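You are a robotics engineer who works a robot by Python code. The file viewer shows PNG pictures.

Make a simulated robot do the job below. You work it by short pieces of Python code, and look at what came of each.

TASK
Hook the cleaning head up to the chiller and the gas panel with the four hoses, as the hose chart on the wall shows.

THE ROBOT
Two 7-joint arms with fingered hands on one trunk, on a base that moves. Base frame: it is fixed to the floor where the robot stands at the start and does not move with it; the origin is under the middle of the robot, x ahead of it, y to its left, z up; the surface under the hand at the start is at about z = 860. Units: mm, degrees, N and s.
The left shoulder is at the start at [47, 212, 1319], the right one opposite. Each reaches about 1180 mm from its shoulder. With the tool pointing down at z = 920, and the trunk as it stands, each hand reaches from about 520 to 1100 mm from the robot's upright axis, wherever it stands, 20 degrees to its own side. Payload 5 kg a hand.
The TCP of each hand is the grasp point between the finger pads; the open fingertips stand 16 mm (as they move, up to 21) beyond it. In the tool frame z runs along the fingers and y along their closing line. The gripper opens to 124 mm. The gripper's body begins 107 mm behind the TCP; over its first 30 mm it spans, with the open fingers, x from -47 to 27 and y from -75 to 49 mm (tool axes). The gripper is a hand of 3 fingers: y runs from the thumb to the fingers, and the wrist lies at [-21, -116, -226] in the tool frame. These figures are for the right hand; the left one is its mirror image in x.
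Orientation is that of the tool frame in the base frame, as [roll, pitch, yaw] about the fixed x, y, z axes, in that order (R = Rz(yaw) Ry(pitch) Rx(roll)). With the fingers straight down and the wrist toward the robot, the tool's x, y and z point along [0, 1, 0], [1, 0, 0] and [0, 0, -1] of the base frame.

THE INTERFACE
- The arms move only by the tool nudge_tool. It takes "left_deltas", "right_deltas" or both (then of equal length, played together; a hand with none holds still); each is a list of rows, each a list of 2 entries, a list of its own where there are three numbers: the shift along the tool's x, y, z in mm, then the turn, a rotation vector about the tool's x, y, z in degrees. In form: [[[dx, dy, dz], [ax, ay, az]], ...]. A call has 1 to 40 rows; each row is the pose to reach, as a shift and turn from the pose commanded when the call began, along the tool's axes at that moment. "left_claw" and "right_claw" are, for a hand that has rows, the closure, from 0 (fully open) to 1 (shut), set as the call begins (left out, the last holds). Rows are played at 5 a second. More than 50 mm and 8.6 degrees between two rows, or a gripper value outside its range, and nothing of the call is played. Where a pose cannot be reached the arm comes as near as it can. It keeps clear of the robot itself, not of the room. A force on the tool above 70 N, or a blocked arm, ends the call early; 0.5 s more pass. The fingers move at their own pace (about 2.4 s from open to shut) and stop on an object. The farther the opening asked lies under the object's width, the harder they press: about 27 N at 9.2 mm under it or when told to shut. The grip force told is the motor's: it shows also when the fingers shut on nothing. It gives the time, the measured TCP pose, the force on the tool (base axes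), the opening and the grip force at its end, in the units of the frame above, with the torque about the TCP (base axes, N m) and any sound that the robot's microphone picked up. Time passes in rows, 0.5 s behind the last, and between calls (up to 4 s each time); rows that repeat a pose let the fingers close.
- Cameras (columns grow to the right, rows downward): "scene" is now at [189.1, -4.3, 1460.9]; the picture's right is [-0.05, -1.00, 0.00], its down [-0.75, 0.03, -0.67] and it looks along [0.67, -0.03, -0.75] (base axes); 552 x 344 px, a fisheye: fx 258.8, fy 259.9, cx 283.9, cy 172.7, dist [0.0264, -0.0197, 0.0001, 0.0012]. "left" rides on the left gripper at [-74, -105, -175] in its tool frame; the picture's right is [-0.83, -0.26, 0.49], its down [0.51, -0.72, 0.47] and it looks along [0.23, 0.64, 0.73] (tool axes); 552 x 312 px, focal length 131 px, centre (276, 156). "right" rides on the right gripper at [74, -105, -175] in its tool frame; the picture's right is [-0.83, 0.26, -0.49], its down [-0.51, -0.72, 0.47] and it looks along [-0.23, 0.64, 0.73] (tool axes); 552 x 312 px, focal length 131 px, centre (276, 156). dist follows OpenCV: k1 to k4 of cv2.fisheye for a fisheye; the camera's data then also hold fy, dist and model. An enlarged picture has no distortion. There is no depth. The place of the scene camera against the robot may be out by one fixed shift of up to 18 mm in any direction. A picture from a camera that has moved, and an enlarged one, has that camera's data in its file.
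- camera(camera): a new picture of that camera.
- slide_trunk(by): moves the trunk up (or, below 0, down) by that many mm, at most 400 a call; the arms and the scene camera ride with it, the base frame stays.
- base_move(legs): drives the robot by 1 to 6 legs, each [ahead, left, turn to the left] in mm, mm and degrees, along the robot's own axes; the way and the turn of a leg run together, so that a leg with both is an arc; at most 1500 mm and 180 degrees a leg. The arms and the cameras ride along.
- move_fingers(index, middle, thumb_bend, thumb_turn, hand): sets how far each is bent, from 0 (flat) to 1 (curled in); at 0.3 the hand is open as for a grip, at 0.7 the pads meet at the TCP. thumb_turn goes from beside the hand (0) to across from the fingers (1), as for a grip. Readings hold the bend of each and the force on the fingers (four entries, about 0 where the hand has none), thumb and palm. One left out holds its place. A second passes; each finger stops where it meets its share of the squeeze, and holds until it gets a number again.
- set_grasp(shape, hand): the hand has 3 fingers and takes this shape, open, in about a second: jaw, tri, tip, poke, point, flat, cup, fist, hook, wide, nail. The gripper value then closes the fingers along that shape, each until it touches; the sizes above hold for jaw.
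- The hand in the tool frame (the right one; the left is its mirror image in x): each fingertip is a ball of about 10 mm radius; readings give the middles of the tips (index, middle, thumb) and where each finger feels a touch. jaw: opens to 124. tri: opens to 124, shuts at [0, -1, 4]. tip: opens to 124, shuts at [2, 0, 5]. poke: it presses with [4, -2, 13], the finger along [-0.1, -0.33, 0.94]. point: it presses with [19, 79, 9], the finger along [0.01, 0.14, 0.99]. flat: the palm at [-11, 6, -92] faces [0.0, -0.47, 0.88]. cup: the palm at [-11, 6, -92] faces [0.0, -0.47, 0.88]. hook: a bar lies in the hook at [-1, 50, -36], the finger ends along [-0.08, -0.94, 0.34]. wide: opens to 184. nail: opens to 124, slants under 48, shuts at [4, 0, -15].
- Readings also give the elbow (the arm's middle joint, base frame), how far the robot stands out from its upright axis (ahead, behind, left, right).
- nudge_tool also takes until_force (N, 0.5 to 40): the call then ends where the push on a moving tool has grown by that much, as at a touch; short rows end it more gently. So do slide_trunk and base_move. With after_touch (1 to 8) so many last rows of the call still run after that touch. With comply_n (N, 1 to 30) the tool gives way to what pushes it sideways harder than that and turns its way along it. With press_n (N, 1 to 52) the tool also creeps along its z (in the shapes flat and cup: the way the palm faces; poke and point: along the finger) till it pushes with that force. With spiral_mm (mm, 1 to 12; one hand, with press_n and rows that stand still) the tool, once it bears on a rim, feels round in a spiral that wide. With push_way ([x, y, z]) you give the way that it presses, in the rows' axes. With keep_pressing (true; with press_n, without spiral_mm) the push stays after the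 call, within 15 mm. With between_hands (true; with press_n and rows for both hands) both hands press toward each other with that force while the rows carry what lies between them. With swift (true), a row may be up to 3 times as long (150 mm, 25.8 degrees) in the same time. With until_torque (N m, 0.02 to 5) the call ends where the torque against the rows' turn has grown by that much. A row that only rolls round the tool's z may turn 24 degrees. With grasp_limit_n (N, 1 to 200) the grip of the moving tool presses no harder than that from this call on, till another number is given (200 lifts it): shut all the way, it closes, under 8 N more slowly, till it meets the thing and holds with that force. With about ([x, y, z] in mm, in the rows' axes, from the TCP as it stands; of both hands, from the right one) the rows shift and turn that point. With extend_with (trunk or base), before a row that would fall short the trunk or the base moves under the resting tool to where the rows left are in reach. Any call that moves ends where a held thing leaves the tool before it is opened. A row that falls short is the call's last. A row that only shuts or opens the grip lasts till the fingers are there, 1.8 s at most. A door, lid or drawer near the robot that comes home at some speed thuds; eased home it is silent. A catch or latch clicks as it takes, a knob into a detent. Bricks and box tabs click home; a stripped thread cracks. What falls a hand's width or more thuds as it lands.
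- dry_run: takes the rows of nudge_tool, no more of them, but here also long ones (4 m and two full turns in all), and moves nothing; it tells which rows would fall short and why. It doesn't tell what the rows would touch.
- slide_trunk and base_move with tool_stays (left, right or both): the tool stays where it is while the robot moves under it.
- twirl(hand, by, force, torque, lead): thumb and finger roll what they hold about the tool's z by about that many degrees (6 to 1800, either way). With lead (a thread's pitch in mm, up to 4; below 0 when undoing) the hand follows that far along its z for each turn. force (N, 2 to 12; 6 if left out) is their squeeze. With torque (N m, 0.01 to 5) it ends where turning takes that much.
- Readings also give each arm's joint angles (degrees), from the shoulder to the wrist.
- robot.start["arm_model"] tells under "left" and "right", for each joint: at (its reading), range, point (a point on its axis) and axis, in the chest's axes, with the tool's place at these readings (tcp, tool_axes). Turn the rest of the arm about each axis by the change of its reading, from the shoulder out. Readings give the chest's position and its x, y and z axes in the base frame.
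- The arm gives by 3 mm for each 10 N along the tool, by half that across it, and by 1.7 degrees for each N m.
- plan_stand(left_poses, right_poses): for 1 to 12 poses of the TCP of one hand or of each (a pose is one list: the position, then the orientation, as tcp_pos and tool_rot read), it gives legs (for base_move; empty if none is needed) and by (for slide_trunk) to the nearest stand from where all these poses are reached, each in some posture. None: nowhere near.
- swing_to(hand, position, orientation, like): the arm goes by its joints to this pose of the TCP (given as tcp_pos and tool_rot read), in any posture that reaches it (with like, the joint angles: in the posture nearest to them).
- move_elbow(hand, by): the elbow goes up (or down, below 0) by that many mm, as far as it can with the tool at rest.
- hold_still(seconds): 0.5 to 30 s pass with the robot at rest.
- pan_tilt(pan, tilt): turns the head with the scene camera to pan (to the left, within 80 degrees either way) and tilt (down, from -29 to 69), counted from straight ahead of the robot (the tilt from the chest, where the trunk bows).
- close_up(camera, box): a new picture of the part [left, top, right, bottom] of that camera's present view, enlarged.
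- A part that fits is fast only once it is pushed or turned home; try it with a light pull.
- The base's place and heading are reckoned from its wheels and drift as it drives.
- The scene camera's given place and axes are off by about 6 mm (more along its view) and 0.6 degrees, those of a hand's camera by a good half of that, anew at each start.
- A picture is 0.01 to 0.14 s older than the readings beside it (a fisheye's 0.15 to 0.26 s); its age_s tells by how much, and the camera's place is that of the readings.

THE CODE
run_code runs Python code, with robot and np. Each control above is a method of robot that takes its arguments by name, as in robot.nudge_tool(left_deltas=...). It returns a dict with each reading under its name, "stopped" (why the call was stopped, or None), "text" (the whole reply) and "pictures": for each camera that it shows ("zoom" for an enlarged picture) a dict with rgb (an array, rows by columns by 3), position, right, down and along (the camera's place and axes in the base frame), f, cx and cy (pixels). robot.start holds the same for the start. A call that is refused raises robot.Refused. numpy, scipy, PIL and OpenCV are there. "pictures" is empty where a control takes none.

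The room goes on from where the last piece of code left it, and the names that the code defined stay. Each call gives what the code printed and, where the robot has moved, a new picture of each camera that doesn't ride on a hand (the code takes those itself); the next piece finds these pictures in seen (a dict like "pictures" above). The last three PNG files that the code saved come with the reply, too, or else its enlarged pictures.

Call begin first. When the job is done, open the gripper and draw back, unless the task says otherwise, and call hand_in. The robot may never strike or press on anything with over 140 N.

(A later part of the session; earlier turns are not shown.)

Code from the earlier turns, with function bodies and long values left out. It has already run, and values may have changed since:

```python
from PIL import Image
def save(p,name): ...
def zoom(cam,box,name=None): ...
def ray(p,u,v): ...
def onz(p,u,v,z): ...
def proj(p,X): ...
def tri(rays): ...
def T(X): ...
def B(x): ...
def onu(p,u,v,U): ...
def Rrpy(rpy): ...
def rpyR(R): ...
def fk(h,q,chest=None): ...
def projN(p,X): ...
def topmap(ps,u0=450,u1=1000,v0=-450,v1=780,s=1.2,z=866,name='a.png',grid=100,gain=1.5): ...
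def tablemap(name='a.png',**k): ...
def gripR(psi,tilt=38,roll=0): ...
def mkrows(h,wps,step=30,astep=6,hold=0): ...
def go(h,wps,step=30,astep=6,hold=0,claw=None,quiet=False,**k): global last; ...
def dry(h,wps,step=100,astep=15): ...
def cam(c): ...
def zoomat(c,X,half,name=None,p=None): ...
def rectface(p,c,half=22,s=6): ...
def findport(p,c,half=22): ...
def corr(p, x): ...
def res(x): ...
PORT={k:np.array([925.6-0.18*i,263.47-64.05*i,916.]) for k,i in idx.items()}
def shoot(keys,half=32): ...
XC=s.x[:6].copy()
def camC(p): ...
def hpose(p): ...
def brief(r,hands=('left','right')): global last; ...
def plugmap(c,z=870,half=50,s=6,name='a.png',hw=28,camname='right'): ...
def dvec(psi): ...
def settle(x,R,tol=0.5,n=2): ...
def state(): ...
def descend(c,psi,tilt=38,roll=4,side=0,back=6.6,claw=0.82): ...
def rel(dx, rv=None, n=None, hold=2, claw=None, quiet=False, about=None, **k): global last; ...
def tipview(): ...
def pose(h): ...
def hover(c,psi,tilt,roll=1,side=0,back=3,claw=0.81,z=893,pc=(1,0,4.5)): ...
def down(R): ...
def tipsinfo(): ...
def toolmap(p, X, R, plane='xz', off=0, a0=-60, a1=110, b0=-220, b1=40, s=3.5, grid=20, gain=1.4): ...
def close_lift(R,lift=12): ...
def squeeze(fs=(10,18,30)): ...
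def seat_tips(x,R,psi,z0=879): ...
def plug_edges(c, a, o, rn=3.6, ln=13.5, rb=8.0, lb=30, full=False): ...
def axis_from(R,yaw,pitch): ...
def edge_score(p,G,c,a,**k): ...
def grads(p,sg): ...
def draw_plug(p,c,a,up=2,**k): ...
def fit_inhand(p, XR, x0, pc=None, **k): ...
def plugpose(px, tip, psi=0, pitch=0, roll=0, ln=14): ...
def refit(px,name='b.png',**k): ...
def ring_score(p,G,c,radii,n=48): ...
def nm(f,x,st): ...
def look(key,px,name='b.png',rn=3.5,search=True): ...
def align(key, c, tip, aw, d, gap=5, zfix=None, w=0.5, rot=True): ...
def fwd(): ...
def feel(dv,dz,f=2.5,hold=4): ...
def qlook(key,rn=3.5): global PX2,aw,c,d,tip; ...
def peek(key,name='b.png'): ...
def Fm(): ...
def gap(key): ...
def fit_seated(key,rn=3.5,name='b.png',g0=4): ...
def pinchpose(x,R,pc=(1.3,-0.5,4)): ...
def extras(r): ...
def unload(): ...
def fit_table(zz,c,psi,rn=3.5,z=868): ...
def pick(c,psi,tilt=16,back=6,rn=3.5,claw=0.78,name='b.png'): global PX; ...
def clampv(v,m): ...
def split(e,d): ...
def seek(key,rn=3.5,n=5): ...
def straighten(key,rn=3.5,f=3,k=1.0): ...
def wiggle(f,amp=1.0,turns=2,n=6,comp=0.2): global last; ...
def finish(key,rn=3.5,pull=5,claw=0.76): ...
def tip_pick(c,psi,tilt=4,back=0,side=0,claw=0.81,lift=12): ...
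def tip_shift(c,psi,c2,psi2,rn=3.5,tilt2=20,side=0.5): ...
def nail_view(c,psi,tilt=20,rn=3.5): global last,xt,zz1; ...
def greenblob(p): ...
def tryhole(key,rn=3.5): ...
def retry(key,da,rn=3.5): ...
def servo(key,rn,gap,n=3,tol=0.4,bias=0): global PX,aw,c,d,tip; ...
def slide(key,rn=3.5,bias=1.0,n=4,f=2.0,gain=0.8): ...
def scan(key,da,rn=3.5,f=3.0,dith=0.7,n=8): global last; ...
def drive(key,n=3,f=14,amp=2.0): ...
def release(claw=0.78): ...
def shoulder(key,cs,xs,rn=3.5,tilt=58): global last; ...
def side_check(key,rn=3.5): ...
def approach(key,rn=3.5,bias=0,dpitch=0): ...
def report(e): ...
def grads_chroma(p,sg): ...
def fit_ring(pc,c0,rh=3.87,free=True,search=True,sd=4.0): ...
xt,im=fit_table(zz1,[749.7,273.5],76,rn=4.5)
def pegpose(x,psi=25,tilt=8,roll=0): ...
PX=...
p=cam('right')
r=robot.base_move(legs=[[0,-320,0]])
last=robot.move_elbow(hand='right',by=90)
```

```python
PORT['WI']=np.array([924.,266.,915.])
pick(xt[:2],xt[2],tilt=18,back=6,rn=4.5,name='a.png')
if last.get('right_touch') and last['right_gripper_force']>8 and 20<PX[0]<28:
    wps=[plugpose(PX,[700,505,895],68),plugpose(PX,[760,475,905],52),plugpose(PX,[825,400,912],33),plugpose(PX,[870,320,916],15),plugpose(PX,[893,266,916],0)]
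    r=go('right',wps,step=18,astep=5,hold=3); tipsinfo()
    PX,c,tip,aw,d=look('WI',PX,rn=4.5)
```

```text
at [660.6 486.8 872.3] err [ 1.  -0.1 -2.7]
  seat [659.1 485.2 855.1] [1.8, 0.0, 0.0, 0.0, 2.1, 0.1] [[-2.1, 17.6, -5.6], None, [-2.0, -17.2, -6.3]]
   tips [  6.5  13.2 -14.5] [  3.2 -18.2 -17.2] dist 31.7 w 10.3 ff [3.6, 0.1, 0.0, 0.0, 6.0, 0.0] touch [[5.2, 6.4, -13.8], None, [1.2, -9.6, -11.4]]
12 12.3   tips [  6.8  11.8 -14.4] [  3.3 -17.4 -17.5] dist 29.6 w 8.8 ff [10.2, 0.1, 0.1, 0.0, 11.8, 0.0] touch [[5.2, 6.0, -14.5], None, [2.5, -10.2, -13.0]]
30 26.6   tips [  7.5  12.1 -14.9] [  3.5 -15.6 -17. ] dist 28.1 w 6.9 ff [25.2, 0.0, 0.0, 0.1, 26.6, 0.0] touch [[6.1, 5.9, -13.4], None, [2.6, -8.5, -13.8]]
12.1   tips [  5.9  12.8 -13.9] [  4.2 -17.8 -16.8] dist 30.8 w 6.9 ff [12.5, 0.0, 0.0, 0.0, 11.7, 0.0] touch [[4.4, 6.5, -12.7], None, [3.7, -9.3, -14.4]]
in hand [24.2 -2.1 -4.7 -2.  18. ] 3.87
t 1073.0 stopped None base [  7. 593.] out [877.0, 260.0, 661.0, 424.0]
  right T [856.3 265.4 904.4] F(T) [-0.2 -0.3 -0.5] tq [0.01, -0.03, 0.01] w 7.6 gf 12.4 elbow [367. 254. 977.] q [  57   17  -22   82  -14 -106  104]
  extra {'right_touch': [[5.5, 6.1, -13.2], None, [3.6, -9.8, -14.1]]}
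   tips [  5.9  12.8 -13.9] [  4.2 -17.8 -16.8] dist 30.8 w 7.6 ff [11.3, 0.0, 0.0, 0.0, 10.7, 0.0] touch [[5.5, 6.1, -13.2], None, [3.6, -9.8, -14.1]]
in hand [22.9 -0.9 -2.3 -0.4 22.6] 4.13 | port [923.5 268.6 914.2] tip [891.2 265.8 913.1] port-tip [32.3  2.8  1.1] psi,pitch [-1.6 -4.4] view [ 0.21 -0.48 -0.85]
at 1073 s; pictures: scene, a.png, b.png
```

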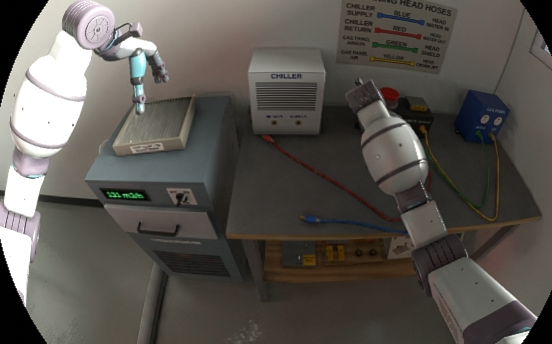

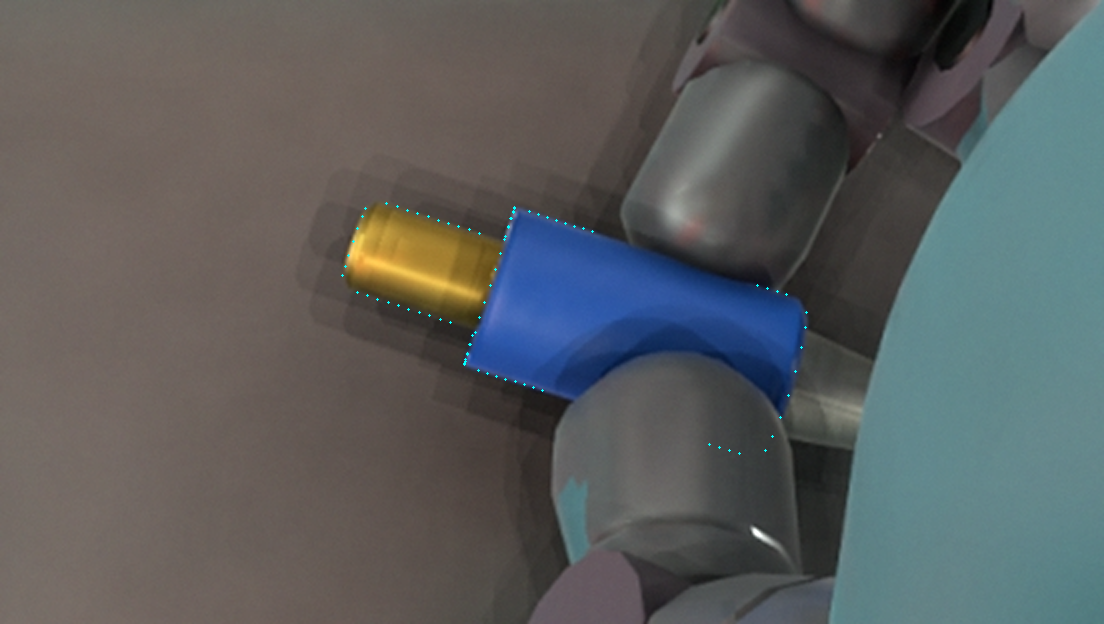

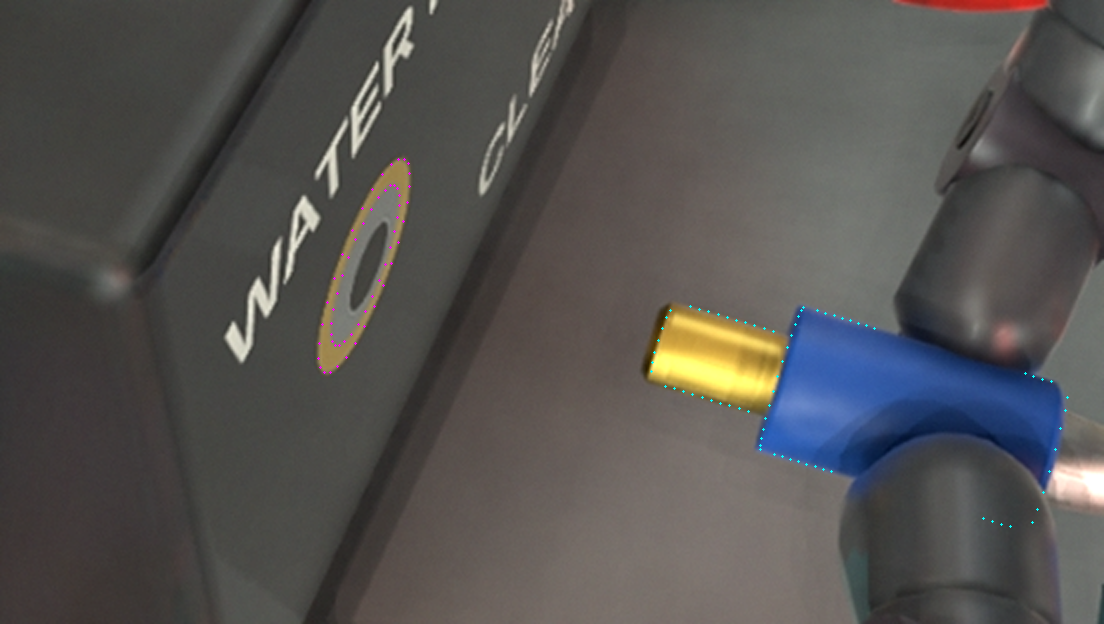

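```python
approach('WI',4.5,bias=2.0,dpitch=2.0)
e=tryhole('WI',4.5); print(e, split(e,d)[2:]); tipsinfo()
```

```text
in hand [22.9 -1.  -2.4 -1.  21.8] 4.26 | port [924.7 268.8 913. ] tip [916.7 267.  913.1] port-tip [ 8.   1.8 -0.1] psi,pitch [-0.6 -1. ] view [ 0.14 -0.49 -0.86]
in hand [22.9 -0.9 -2.3 -0.9 21.9] 4.22 | port [923.8 268.1 913.9] tip [922.3 266.5 912. ] port-tip [1.5 1.6 1.8] psi,pitch [-0.6 -1.1] view [ 0.11 -0.49 -0.86]
in hand [22.9 -0.9 -2.3 -1.  21.8] 4.43 | port [924.3 267.7 914.3] tip [920.6 267.2 913.3] port-tip [3.7 0.5 1. ] psi,pitch [-0.5 -0.9] view [ 0.12 -0.49 -0.86]
try: F [-1.4 -0.8 -0.6] TCP [892.4 266.9 901.3]
in hand [23.7 -1.5 -3.8 -1.8 18.5] 3.98 | port [924.4 267.3 913.1] tip [927.2 268.  914.5] port-tip [-2.8 -0.7 -1.4] psi,pitch [0.2 2.3] view [ 0.09 -0.5  -0.86]
[-2.8  -0.7  -1.41] (np.float64(-0.1008105342819603), np.float64(1.5700633226280636))
   tips [  6.3  12.2 -13.3] [  4.2 -17.8 -16.8] dist 30.3 w 7.7 ff [13.5, 0.0, 0.0, 0.0, 12.5, 0.0] touch [[4.9, 5.5, -14.3], None, [2.6, -8.9, -14.3]]
at 1081 s; pictures: scene, b.png
```

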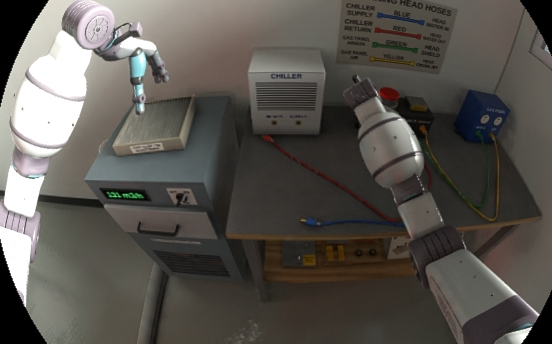

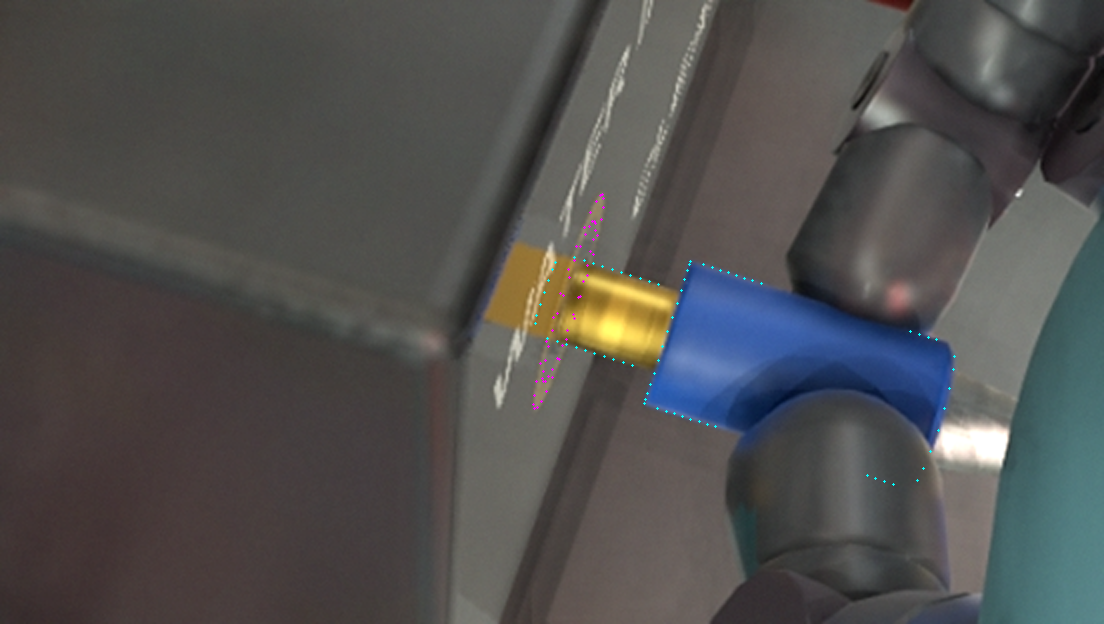

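```python
wiggle(6,0.6,turns=1); e=qlook('WI',4.5)
assert e[0]<-2
r=wiggle(9,0.8); r=wiggle(13,1.3)
if not extras(r): drive('WI',2)
else: peek('WI')
```

```text
wiggle 6 TCP [895.  265.8 902.6] F [-5.3 -1.1 -0.4] gf 27.2 tips x 5.5 3.4 {} 
in hand [21.6 -0.6 -2.6  0.2 24.1] 3.85 | port [923.8 266.8 914.3] tip [927.7 265.4 911.6] port-tip [-3.9  1.3  2.6] psi,pitch [-1.7 -3.2] view [ 0.08 -0.49 -0.87]
wiggle 9 TCP [898.8 266.9 901.6] F [-7.7 -1.2  0.3] gf 27.4 tips x 5.5 3.4 {} 
wiggle 13 TCP [901.  267.  901.8] F [-12.9  -1.5   0.4] gf 27.3 tips x 5.5 1.9 {} 
wiggle 14 TCP [906.2 267.1 903. ] F [-11.5   1.1   1.3] gf 27.1 tips x 5.7 1.9 {'heard': 'snap'} 
   tips [  5.7  11.5 -13.7] [  1.9 -16.1 -17. ] dist 28.1 w 7.3 ff [25.7, 0.1, 0.0, 0.1, 26.0, 0.0] touch [[4.6, 5.5, -12.1], None, [3.5, -9.0, -12.6]]
at 1094 s; pictures: scene, b.png
```

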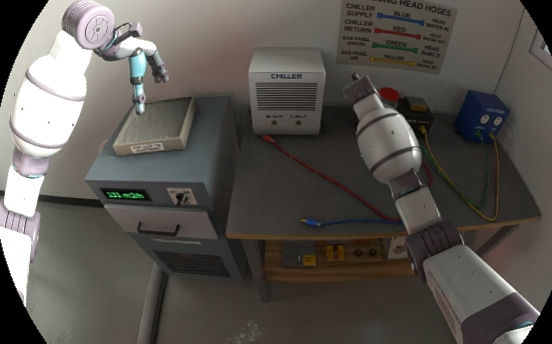

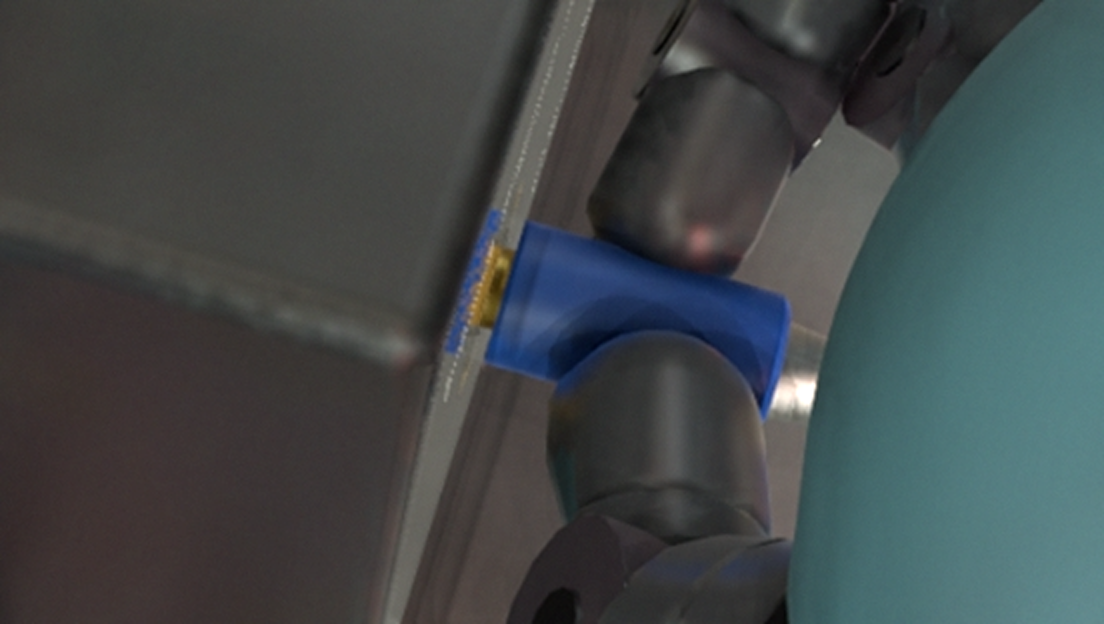

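```python
wiggle(13,1.8,turns=2,n=8); peek('WI'); tipsinfo()
```

```text
wiggle 13 TCP [907.6 267.3 903.7] F [-12.4   1.5   2.8] gf 26.9 tips x 5.7 2.2 {} 
   tips [  5.7  11.5 -13.7] [  2.2 -16.2 -16.8] dist 28.1 w 7.3 ff [25.2, 0.0, 0.0, 0.0, 25.9, 0.0] touch [[5.4, 5.9, -11.5], None, [4.0, -8.8, -12.7]]
at 1099 s; pictures: scene, b.png
```

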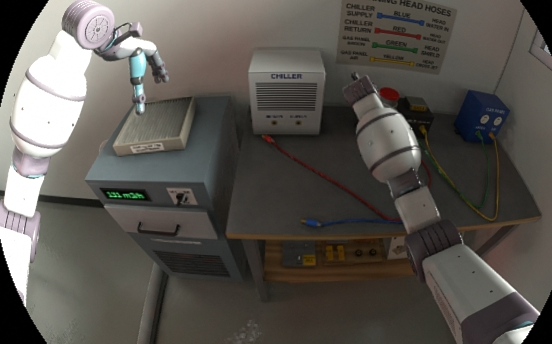

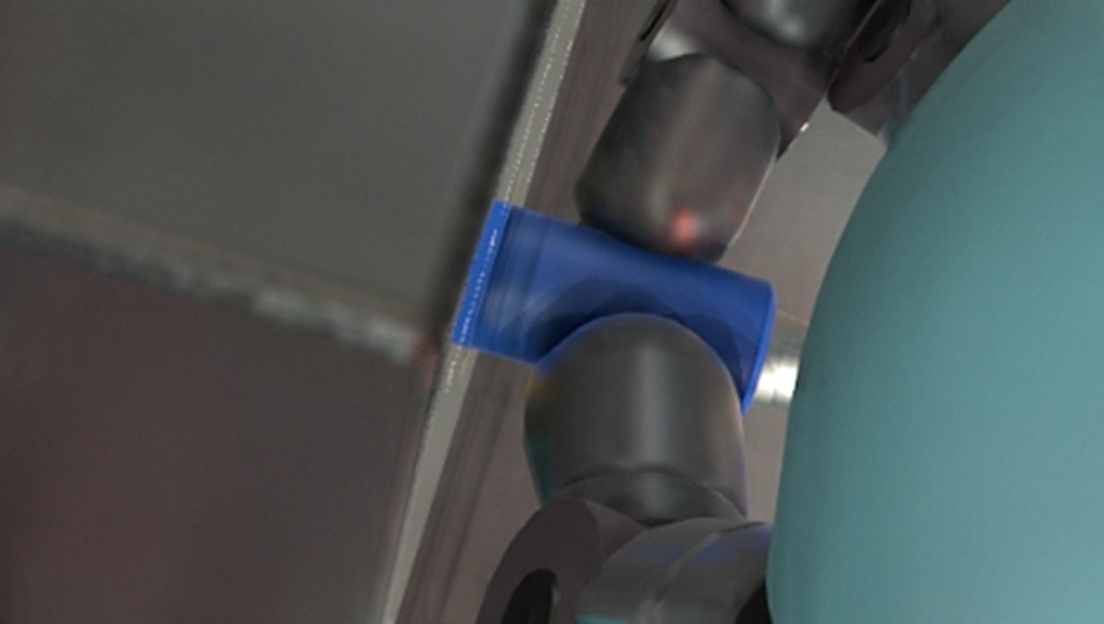

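```python
cs,xs=finish('WI',4.5,claw=0.79)
rel([-15,0,60],hold=1,quiet=True,until_force=8)
go('right',[(np.array([720,60,1040.]),gripR(50,21))],hold=1)
tablemap()
```

```text
wiggle 13 TCP [907.7 267.3 903.7] F [-12.3   0.2   2.5] gf 27.0 tips x 5.7 3.8 {} 
unloaded [0.2 2.5 0.9]
pull: F [4.3 2.4 0.8] moved -0.6 {}
unloaded [-0.5  0.4  0.4]
WI port [924.9 268.2 915.8] gap,yaw,pitch [-6.5 -1.2 -0.9] 3.91
t 1118.9 stopped None base [  7. 593.] out [801.0, 260.0, 661.0, 651.0]
  right T [ 725.1   59.6 1043.6] F(T) [0.1 0.3 0.1] tq [0.01, -0.01, 0.01] w 26.7 gf 0.1 elbow [ 193.   33. 1021.] q [ 36  46   8 106  36 -85  51]
at 1119 s; pictures: scene, b.png, a.png
```

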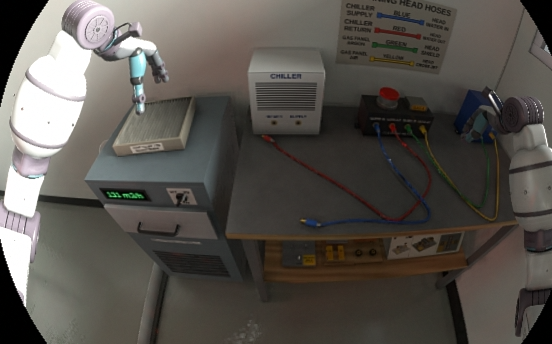

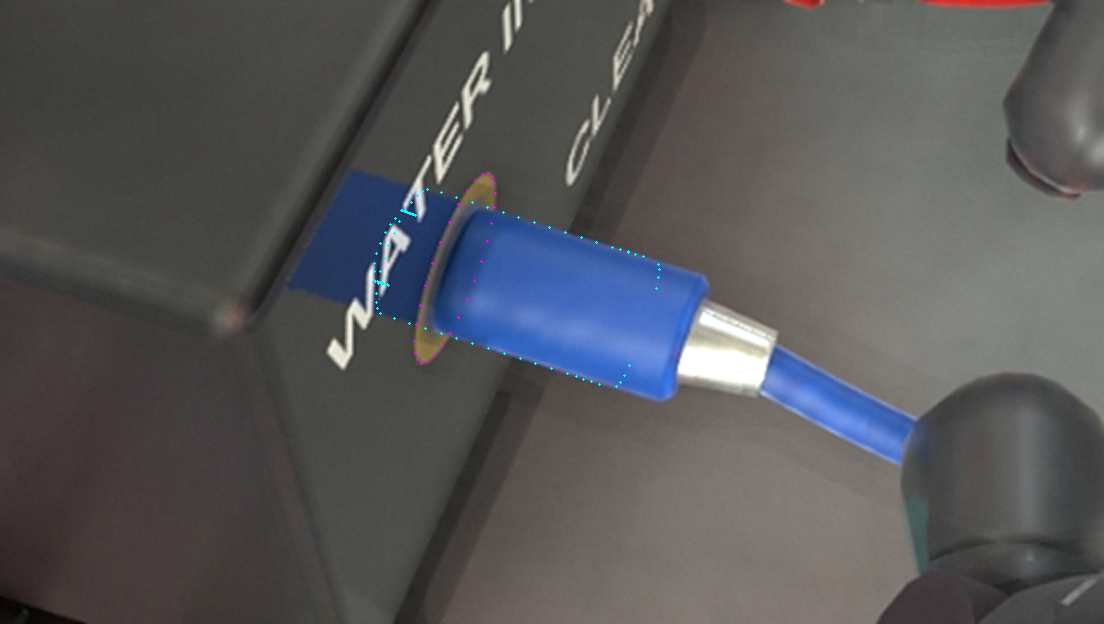

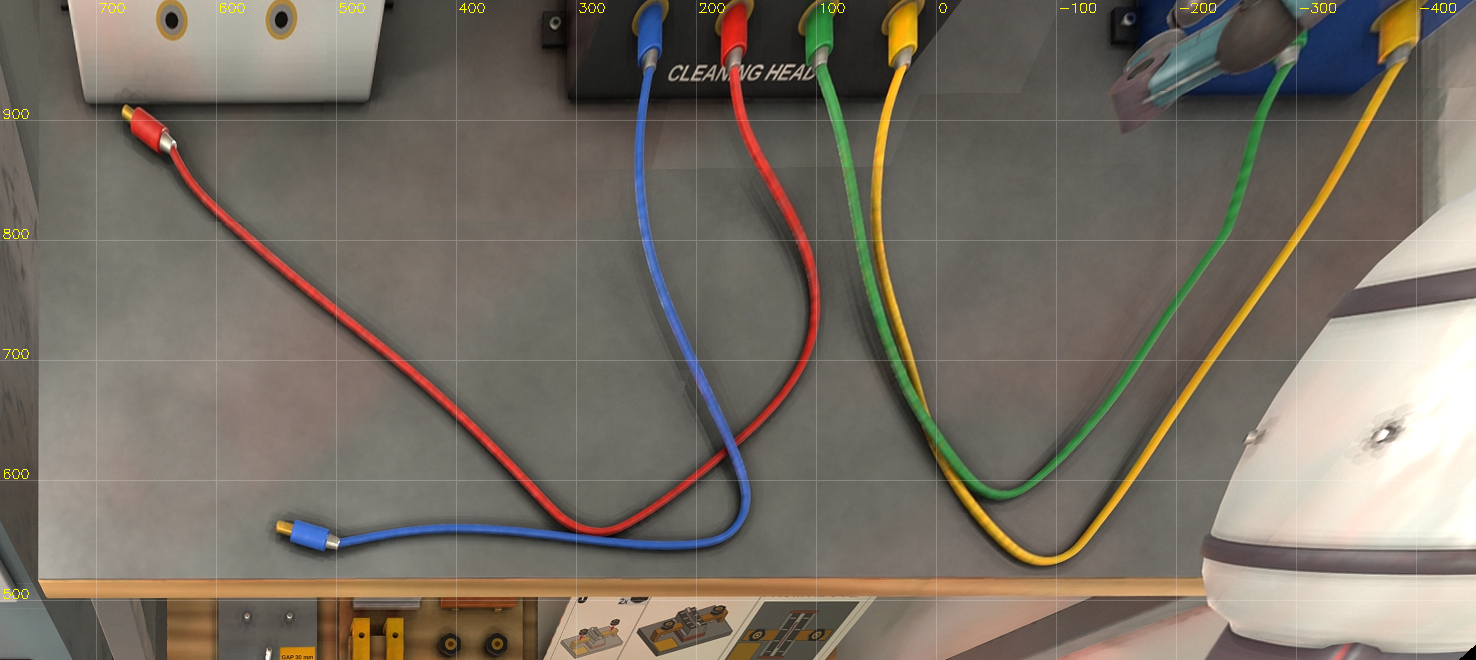

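```python
r=robot.base_move(legs=[[0,245,0]]); last=r; brief(r,('right',))
dry('right',[(np.array([560,470,980.]),gripR(72,20)),(np.array([545,482,900.]),gripR(72,20)),(np.array([554,518,854.]),gripR(72,20)),(np.array([700,560,890.]),gripR(40,20)),(np.array([860,546,905.]),gripR(-3,22)),(np.array([905,546,905.]),gripR(-3,28))])
go('right',[(np.array([570,460,990.]),gripR(72,20))],hold=1)
tablemap()
```

```text
t 1121.5 stopped None base [  3. 843.] out [801.0, 260.0, 663.0, 649.0]
  right T [ 722.3  316.9 1043.5] F(T) [ 0.3  0.  -0.9] tq [-0.01, 0.05, -0.05] w 26.7 gf 0.0 elbow [ 192.  283. 1013.] q [ 36  46   8 106  36 -85  51]
every row is in reach
right fingertips at the last pose, as now bent (base frame): [[1025.0, 183.0, 920.0], [1003.0, 222.0, 949.0], [1041.0, 228.0, 922.0]]
t 1123.7 stopped None base [  4. 842.] out [801.0, 260.0, 661.0, 640.0]
  right T [571.3 459.4 989.5] F(T) [1.4 0.1 0.2] tq [0.01, 0.0, -0.01] w 26.7 gf 0.1 elbow [ 61. 296. 976.] q [ 14  44  16 130  45 -82  43]
at 1124 s; pictures: scene, a.png
```

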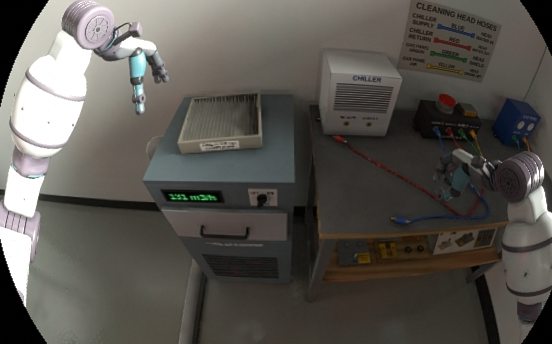

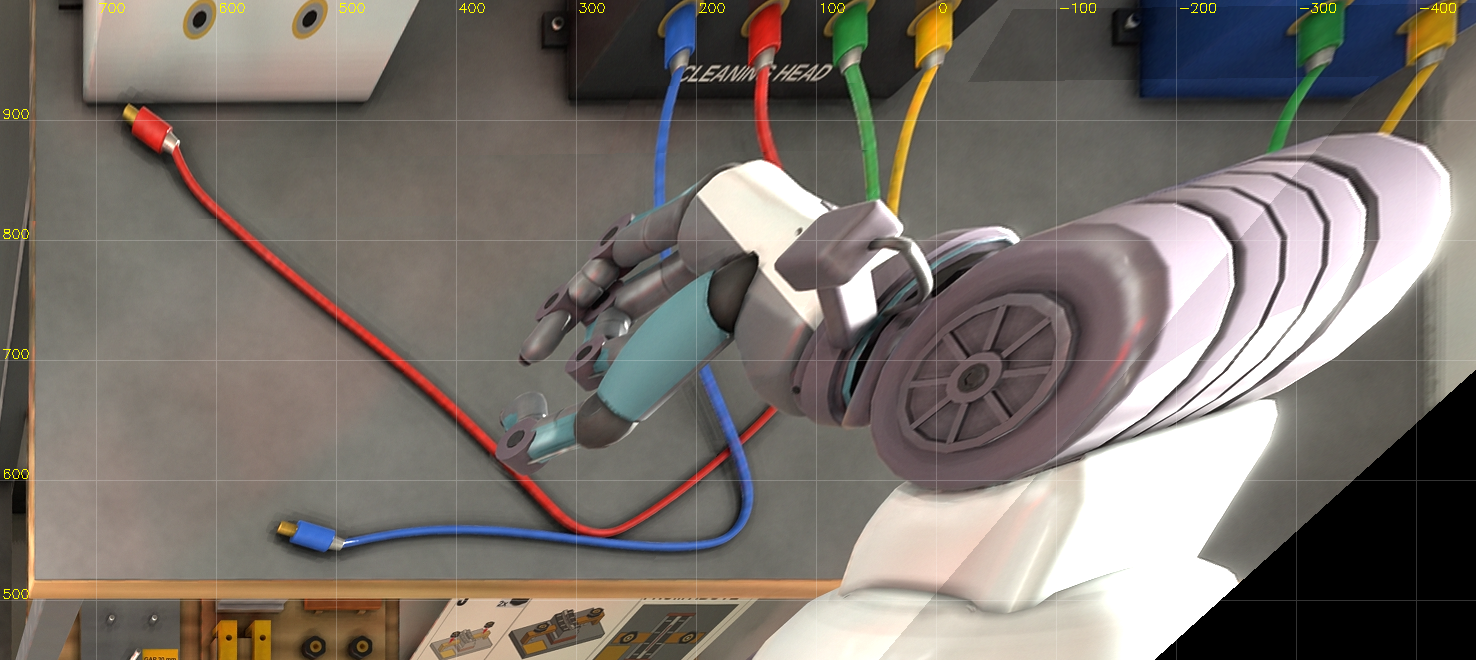

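```python
last=robot.move_elbow(hand='right',by=40)
nail_view(np.array([554,520.]),74,tilt=20,rn=4.5); print(xt)
p=cam('right')
for k in ('RET','SUP'):
    zz=corr(zoomat('right',PORT[k],14,None,p),XC); cc,dd=fit_ring(zz,PORT[k],4.87); print(k,cc.round(1))
```

```text
t 1127.2 stopped None base [  4. 842.] out [801.0, 260.0, 661.0, 637.0]
  right T [540.  480.8 898.7] F(T) [ 0.  -0.2 -0.1] tq [-0.01, 0.02, 0.0] w 27.0 gf 0.1 elbow [ -8. 298. 981.] q [  2  43  11 130  37 -69  47]
on table [554.  522.2  72.9] 5.36
[554.04 522.23  72.89]
RET [922.8 633.7 913.3]
SUP [922.8 549.7 913.7]
at 1127 s; pictures: scene, a.png
```

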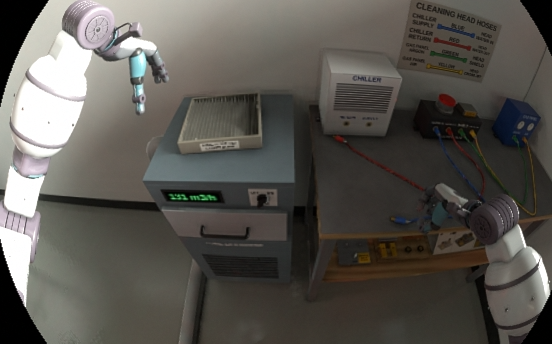

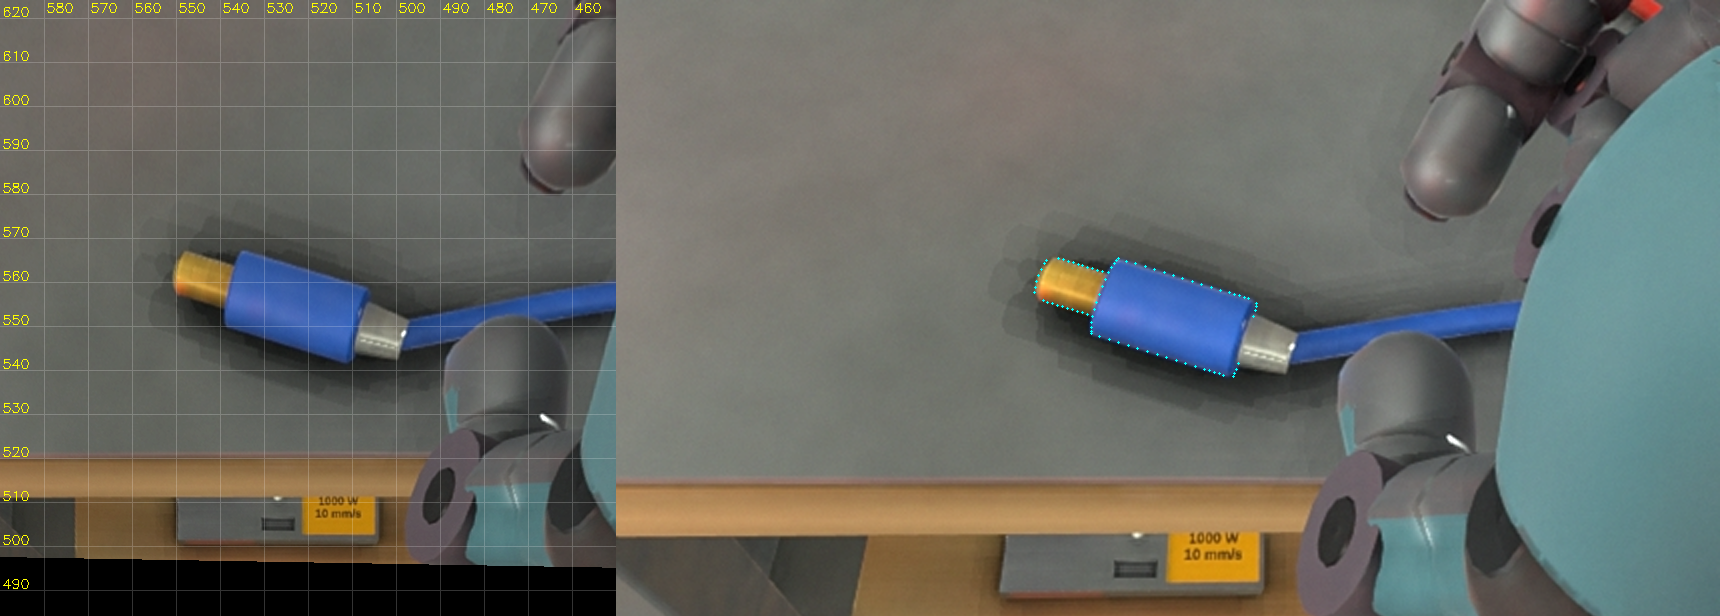

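```python
PORT['RET']=np.array([923.5,633.7,914.5]); PORT['SUP']=np.array([923.5,549.7,914.5])
pick(xt[:2],xt[2],tilt=21,back=6.5,rn=4.5,name='a.png')
if last.get('right_touch') and last['right_gripper_force']>8 and 20<PX[0]<28:
    wps=[plugpose(PX,[600,565,893],62),plugpose(PX,[690,595,906],45),plugpose(PX,[780,595,914],28),plugpose(PX,[850,570,917],10),plugpose(PX,[891,550,916],0)]
    r=go('right',wps,step=18,astep=5,hold=3); tipsinfo()
    PX,c,tip,aw,d=look('SUP',PX,rn=4.5)
    print('cam',T(cam('right')['position']).round())
```

```text
at [551.  517.6 875.8] err [-1.7 -0.1  0.8]
  seat [554.5 518.5 855.7] [1.9, 0.0, 0.0, 0.0, 1.8, 0.1] [[-2.4, 17.2, -6.4], None, [-3.0, -17.1, -5.8]]
   tips [  6.   13.2 -14.4] [  3.  -17.8 -17.1] dist 31.3 w 9.8 ff [4.3, 0.1, 0.0, 0.0, 8.1, 0.0] touch [[4.7, 5.6, -12.6], None, [0.7, -10.3, -11.4]]
12 12.3   tips [  5.9  12.1 -14.7] [  3.  -17.8 -17.1] dist 30.1 w 8.9 ff [9.9, 0.0, 0.0, 0.1, 13.1, 0.0] touch [[5.5, 6.8, -13.8], None, [3.1, -9.9, -13.4]]
30 26.9   tips [  5.8  10.3 -15.1] [  3.5 -16.9 -16.6] dist 27.3 w 7.4 ff [25.6, 0.0, 0.2, 0.0, 30.1, 0.0] touch [[5.0, 5.1, -14.0], None, [1.3, -10.0, -13.8]]
12.2   tips [  5.6  12.  -14.3] [  2.3 -18.4 -16. ] dist 30.6 w 7.1 ff [11.9, 0.0, 0.0, 0.0, 11.9, 0.0] touch [[5.1, 5.7, -12.8], None, [3.0, -10.1, -14.5]]
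in hand [23.9 -3.8 -3.7 -5.9 21.9] 4.15
t 1142.5 stopped None base [  4. 842.] out [877.0, 260.0, 661.0, 370.0]
  right T [858.8 548.7 902.4] F(T) [ 0.1 -0.4 -0.4] tq [-0.01, 0.01, -0.03] w 7.6 gf 12.4 elbow [359. 592. 951.] q [  54    6  -12   81  -30 -103  101]
  extra {'right_touch': [[6.0, 6.1, -13.2], None, [4.4, -8.8, -14.0]]}
   tips [  7.1  11.9 -14.5] [  3.6 -17.7 -16.3] dist 29.9 w 7.6 ff [11.3, 0.0, 0.0, 0.0, 11.1, 0.1] touch [[6.0, 6.1, -13.2], None, [4.4, -8.8, -14.0]]
in hand [22.9 -1.6 -1.  -0.7 25.8] 4.64 | port [923.2 549.8 914.2] tip [893.7 546.7 910.1] port-tip [29.4  3.1  4.1] psi,pitch [-5.  -3.9] view [ 0.23 -0.49 -0.84]
cam [ 872.  652. 1091.]
at 1142 s; pictures: scene, a.png, b.png
```

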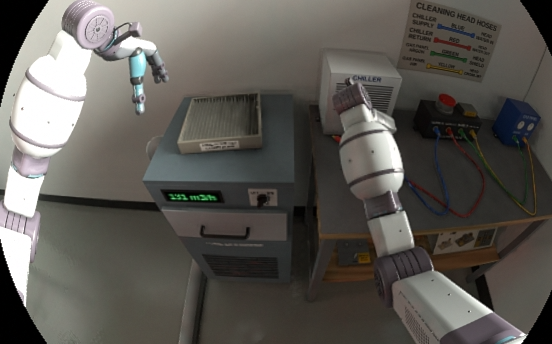

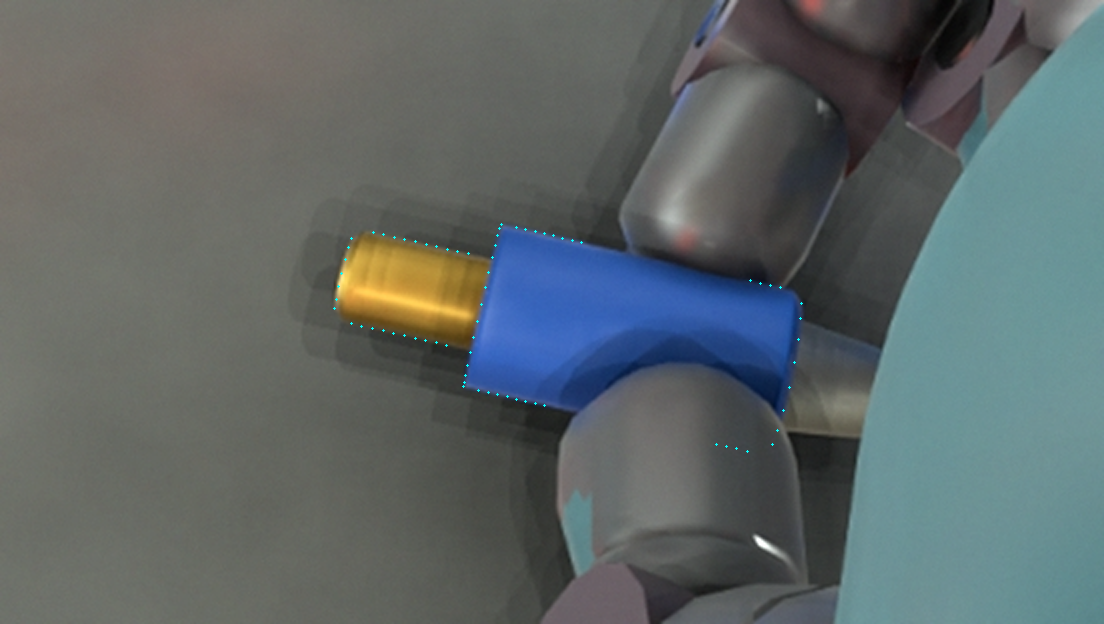

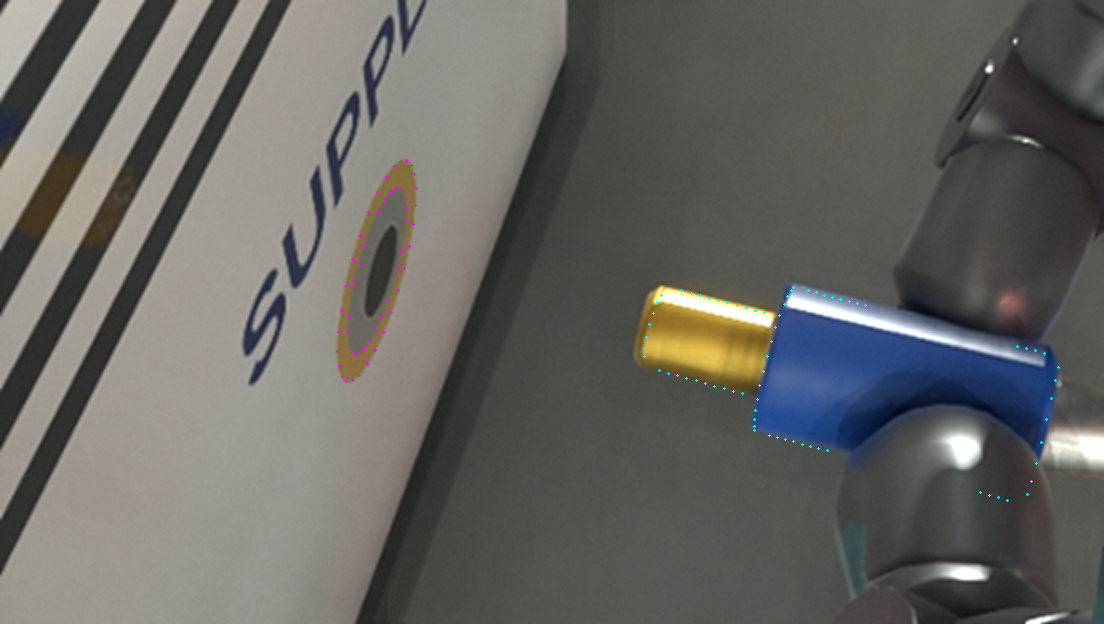

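```python
approach('SUP',4.5,bias=3.2,dpitch=1.0)
print('cam',T(cam('right')['position']).round())
e=tryhole('SUP',4.5); print(e, split(e,d)[2:]); tipsinfo()
print('cam',T(cam('right')['position']).round())
```

```text
in hand [23.1 -1.7 -1.5 -2.3 25.8] 4.99 | port [922.1 550.  913.7] tip [913.1 548.  911.2] port-tip [9.  2.  2.5] psi,pitch [ 0.6 -1.2] view [ 0.21 -0.49 -0.85]
in hand [22.9 -1.5 -0.9 -1.8 25.1] 4.93 | port [922.5 549.  914.3] tip [919.3 547.9 911.1] port-tip [3.1 1.1 3.2] psi,pitch [ 0.3 -0.5] view [ 0.18 -0.49 -0.85]
in hand [22.9 -1.4 -0.8 -2.  25. ] 4.78 | port [922.4 550.9 914.6] tip [920.3 549.5 912.1] port-tip [2.1 1.4 2.5] psi,pitch [ 0.4 -0.5] view [ 0.18 -0.5  -0.85]
cam [ 883.  653. 1092.]
try: F [-1.5 -0.4 -0.7] TCP [891.4 547.3 901.6]
in hand [21.7 -0.3  0.9  0.4 27. ] 4.61 | port [923.1 550.5 913.4] tip [925.6 547.6 908.6] port-tip [-2.5  2.9  4.8] psi,pitch [-1.7 -2.4] view [ 0.15 -0.5  -0.85]
[-2.48  2.88  4.83] (np.float64(-0.06804248628913934), np.float64(-5.622624379278409))
   tips [  5.7  11.4 -14.1] [  4.3 -16.9 -16.5] dist 28.4 w 7.5 ff [12.1, 0.1, 0.1, 0.0, 11.7, 0.0] touch [[4.8, 6.0, -13.2], None, [3.5, -9.5, -13.3]]
cam [ 888.  652. 1091.]
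at 1149 s; pictures: scene, b.png
```

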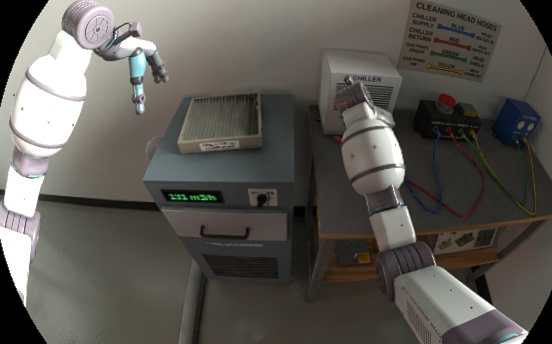

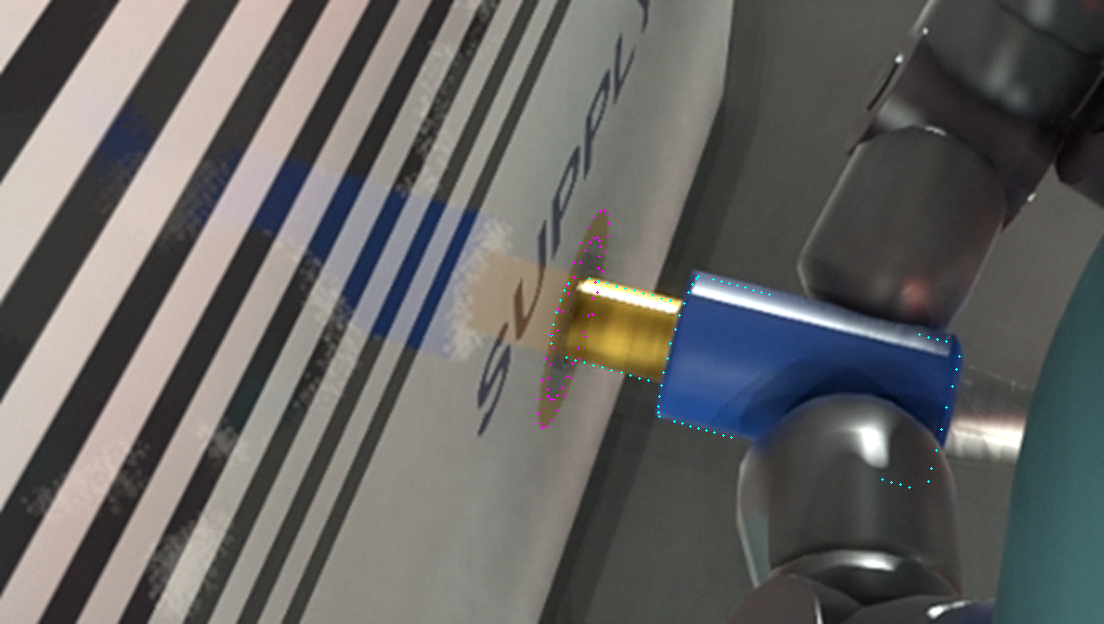

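```python
wiggle(6,0.6,turns=1); e=qlook('SUP',4.5)
assert e[0]<-2.5
wiggle(9,0.8,turns=1)
r=rel([0,0,0],rv=[0,-3,0],n=3,hold=2,about=[4.5,-2,-13],press_n=6,push_way=fwd(),quiet=True); tipsinfo()
print('cam',T(cam('right')['position']).round())
r=wiggle(13,1.3)
print('cam',T(cam('right')['position']).round())
if not extras(r): drive('SUP',1)
else: peek('SUP')
print('cam',T(cam('right')['position']).round())
```

```text
wiggle 6 TCP [894.7 547.7 902.7] F [-4.6 -1.3 -0.9] gf 27.3 tips x 6.2 3.6 {} 
in hand [20.6 -0.2  0.8 -0.8 30.8] 4.4 | port [923.9 550.5 914. ] tip [928.  547.8 909.2] port-tip [-4.1  2.8  4.8] psi,pitch [-0.7 -6.1] view [ 0.13 -0.49 -0.86]
wiggle 9 TCP [896.8 546.5 902.3] F [-7.6 -0.3 -0.7] gf 27.1 tips x 6.2 3.6 {} 
   tips [  6.2  12.1 -13.9] [  3.6 -15.9 -17.3] dist 28.3 w 7.6 ff [23.6, 0.0, 0.0, 0.0, 24.7, 0.0] touch [[5.3, 5.7, -13.8], None, [3.5, -9.1, -14.3]]
cam [ 884.  651. 1092.]
wiggle 13 TCP [898.8 547.7 902. ] F [-12.    0.5  -0.5] gf 27.2 tips x 6.2 3.6 {} 
cam [ 886.  652. 1092.]
wiggle 14 TCP [901.6 547.6 902.1] F [-14.9   1.    0.6] gf 27.3 tips x 7.7 3.6 {} 
   tips [  7.7  12.4 -14.2] [  3.6 -15.9 -17.3] dist 28.8 w 7.9 ff [24.7, 0.0, 0.1, 0.0, 26.7, 0.0] touch [[9.4, 6.6, -11.5], None, [5.1, -8.2, -13.3]]
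cam [ 888.  652. 1092.]
at 1162 s; pictures: scene, b.png
```

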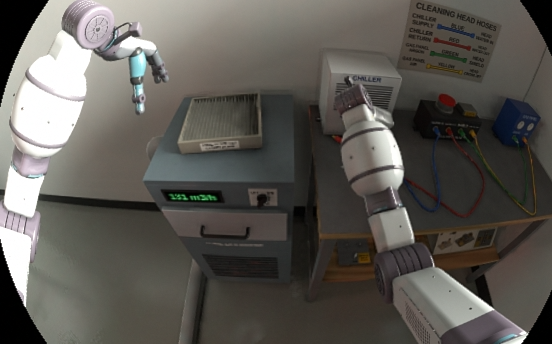

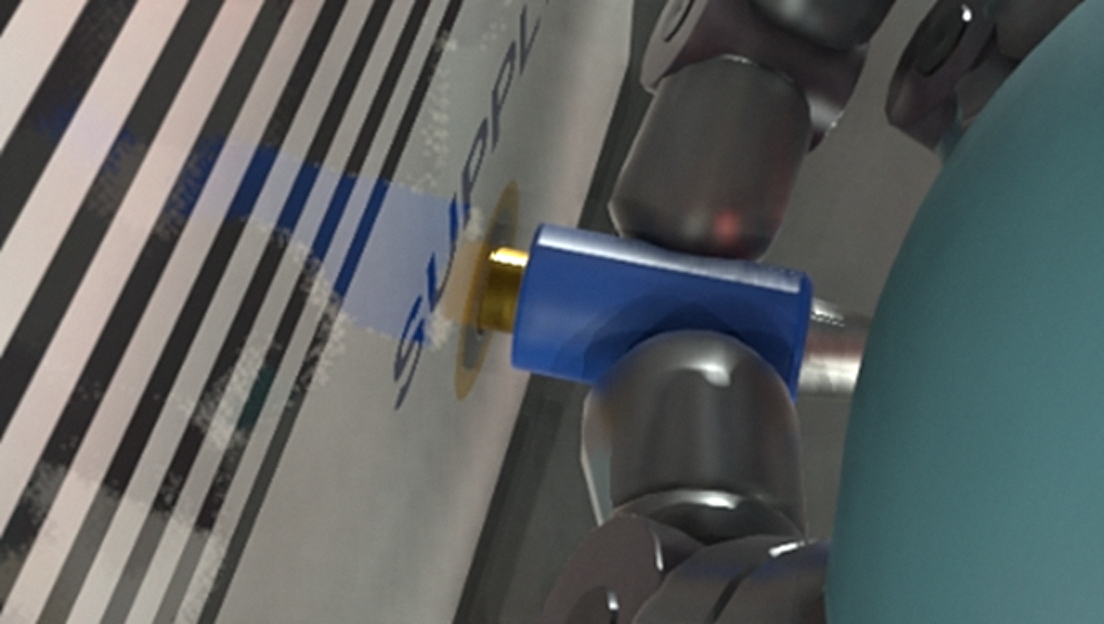

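```python
drive('SUP',1,f=14,amp=2.3)
print('cam',T(cam('right')['position']).round())
```

```text
wiggle 14 TCP [905.9 548.9 902. ] F [-11.7   2.3   0. ] gf 27.3 tips x 5.7 4.9 {'heard': 'snap'} 
   tips [  5.7  12.4 -15.5] [  4.9 -16.9 -17. ] dist 29.3 w 7.9 ff [23.2, 0.0, 0.0, 0.1, 26.2, 0.1] touch [[5.4, 5.8, -11.7], None, [7.3, -8.6, -13.6]]
cam [ 892.  653. 1092.]
at 1167 s; pictures: scene, b.png
```

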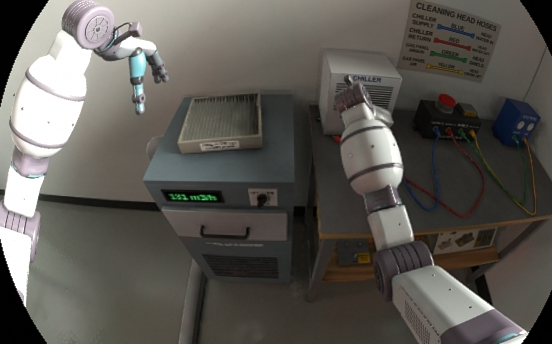

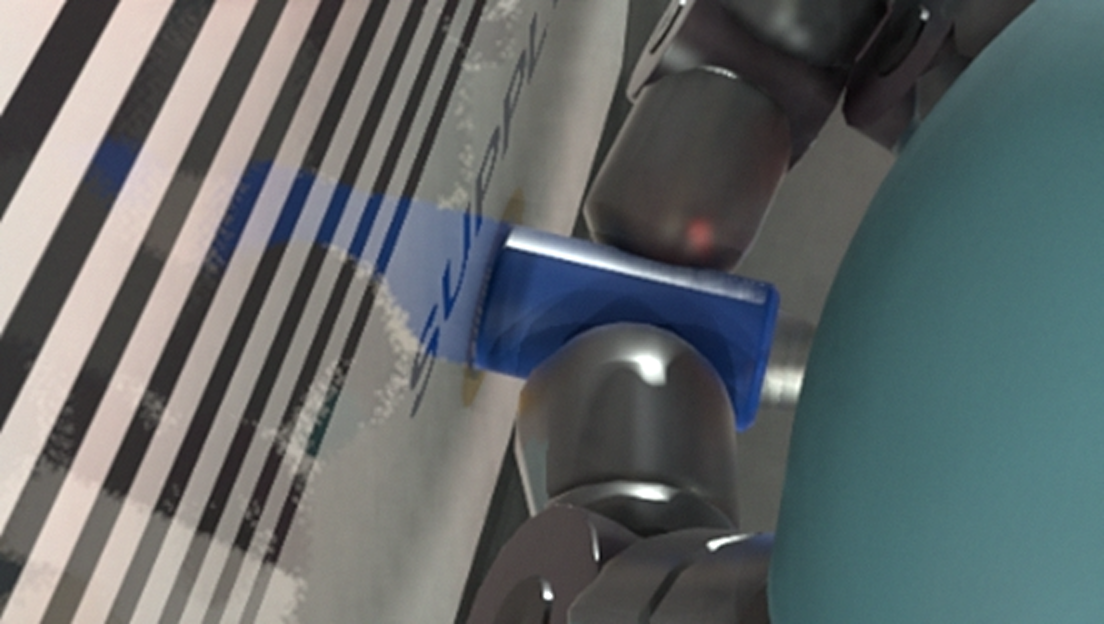

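```python
cs,xs=finish('SUP',4.5,claw=0.79)
rel([-25,0,60],hold=1,quiet=True,until_force=8)
go('right',[(np.array([680,300,1050.]),gripR(55,24))],hold=1)
tablemap()
```

```text
wiggle 13 TCP [906.1 548.9 902. ] F [-13.    2.6  -0.2] gf 27.0 tips x 5.7 4.9 {} 
unloaded [-0.6 -0.5  1.4]
pull: F [ 4.4 -0.3  2.3] moved -0.1 {}
unloaded [ 1.  -0.6  0.7]
SUP port [921.8 550.5 914.6] gap,yaw,pitch [-0.7 -0.4  1.8] 3.53
t 1187.3 stopped None base [  3. 842.] out [801.0, 260.0, 662.0, 643.0]
  right T [ 677.5  301.5 1049.8] F(T) [-0.5 -0.2  0.3] tq [-0.01, 0.02, 0.0] w 27.3 gf 0.1 elbow [180. 329. 963.] q [ 33  37  22 110  37 -90  37]
at 1187 s; pictures: scene, b.png, a.png
```

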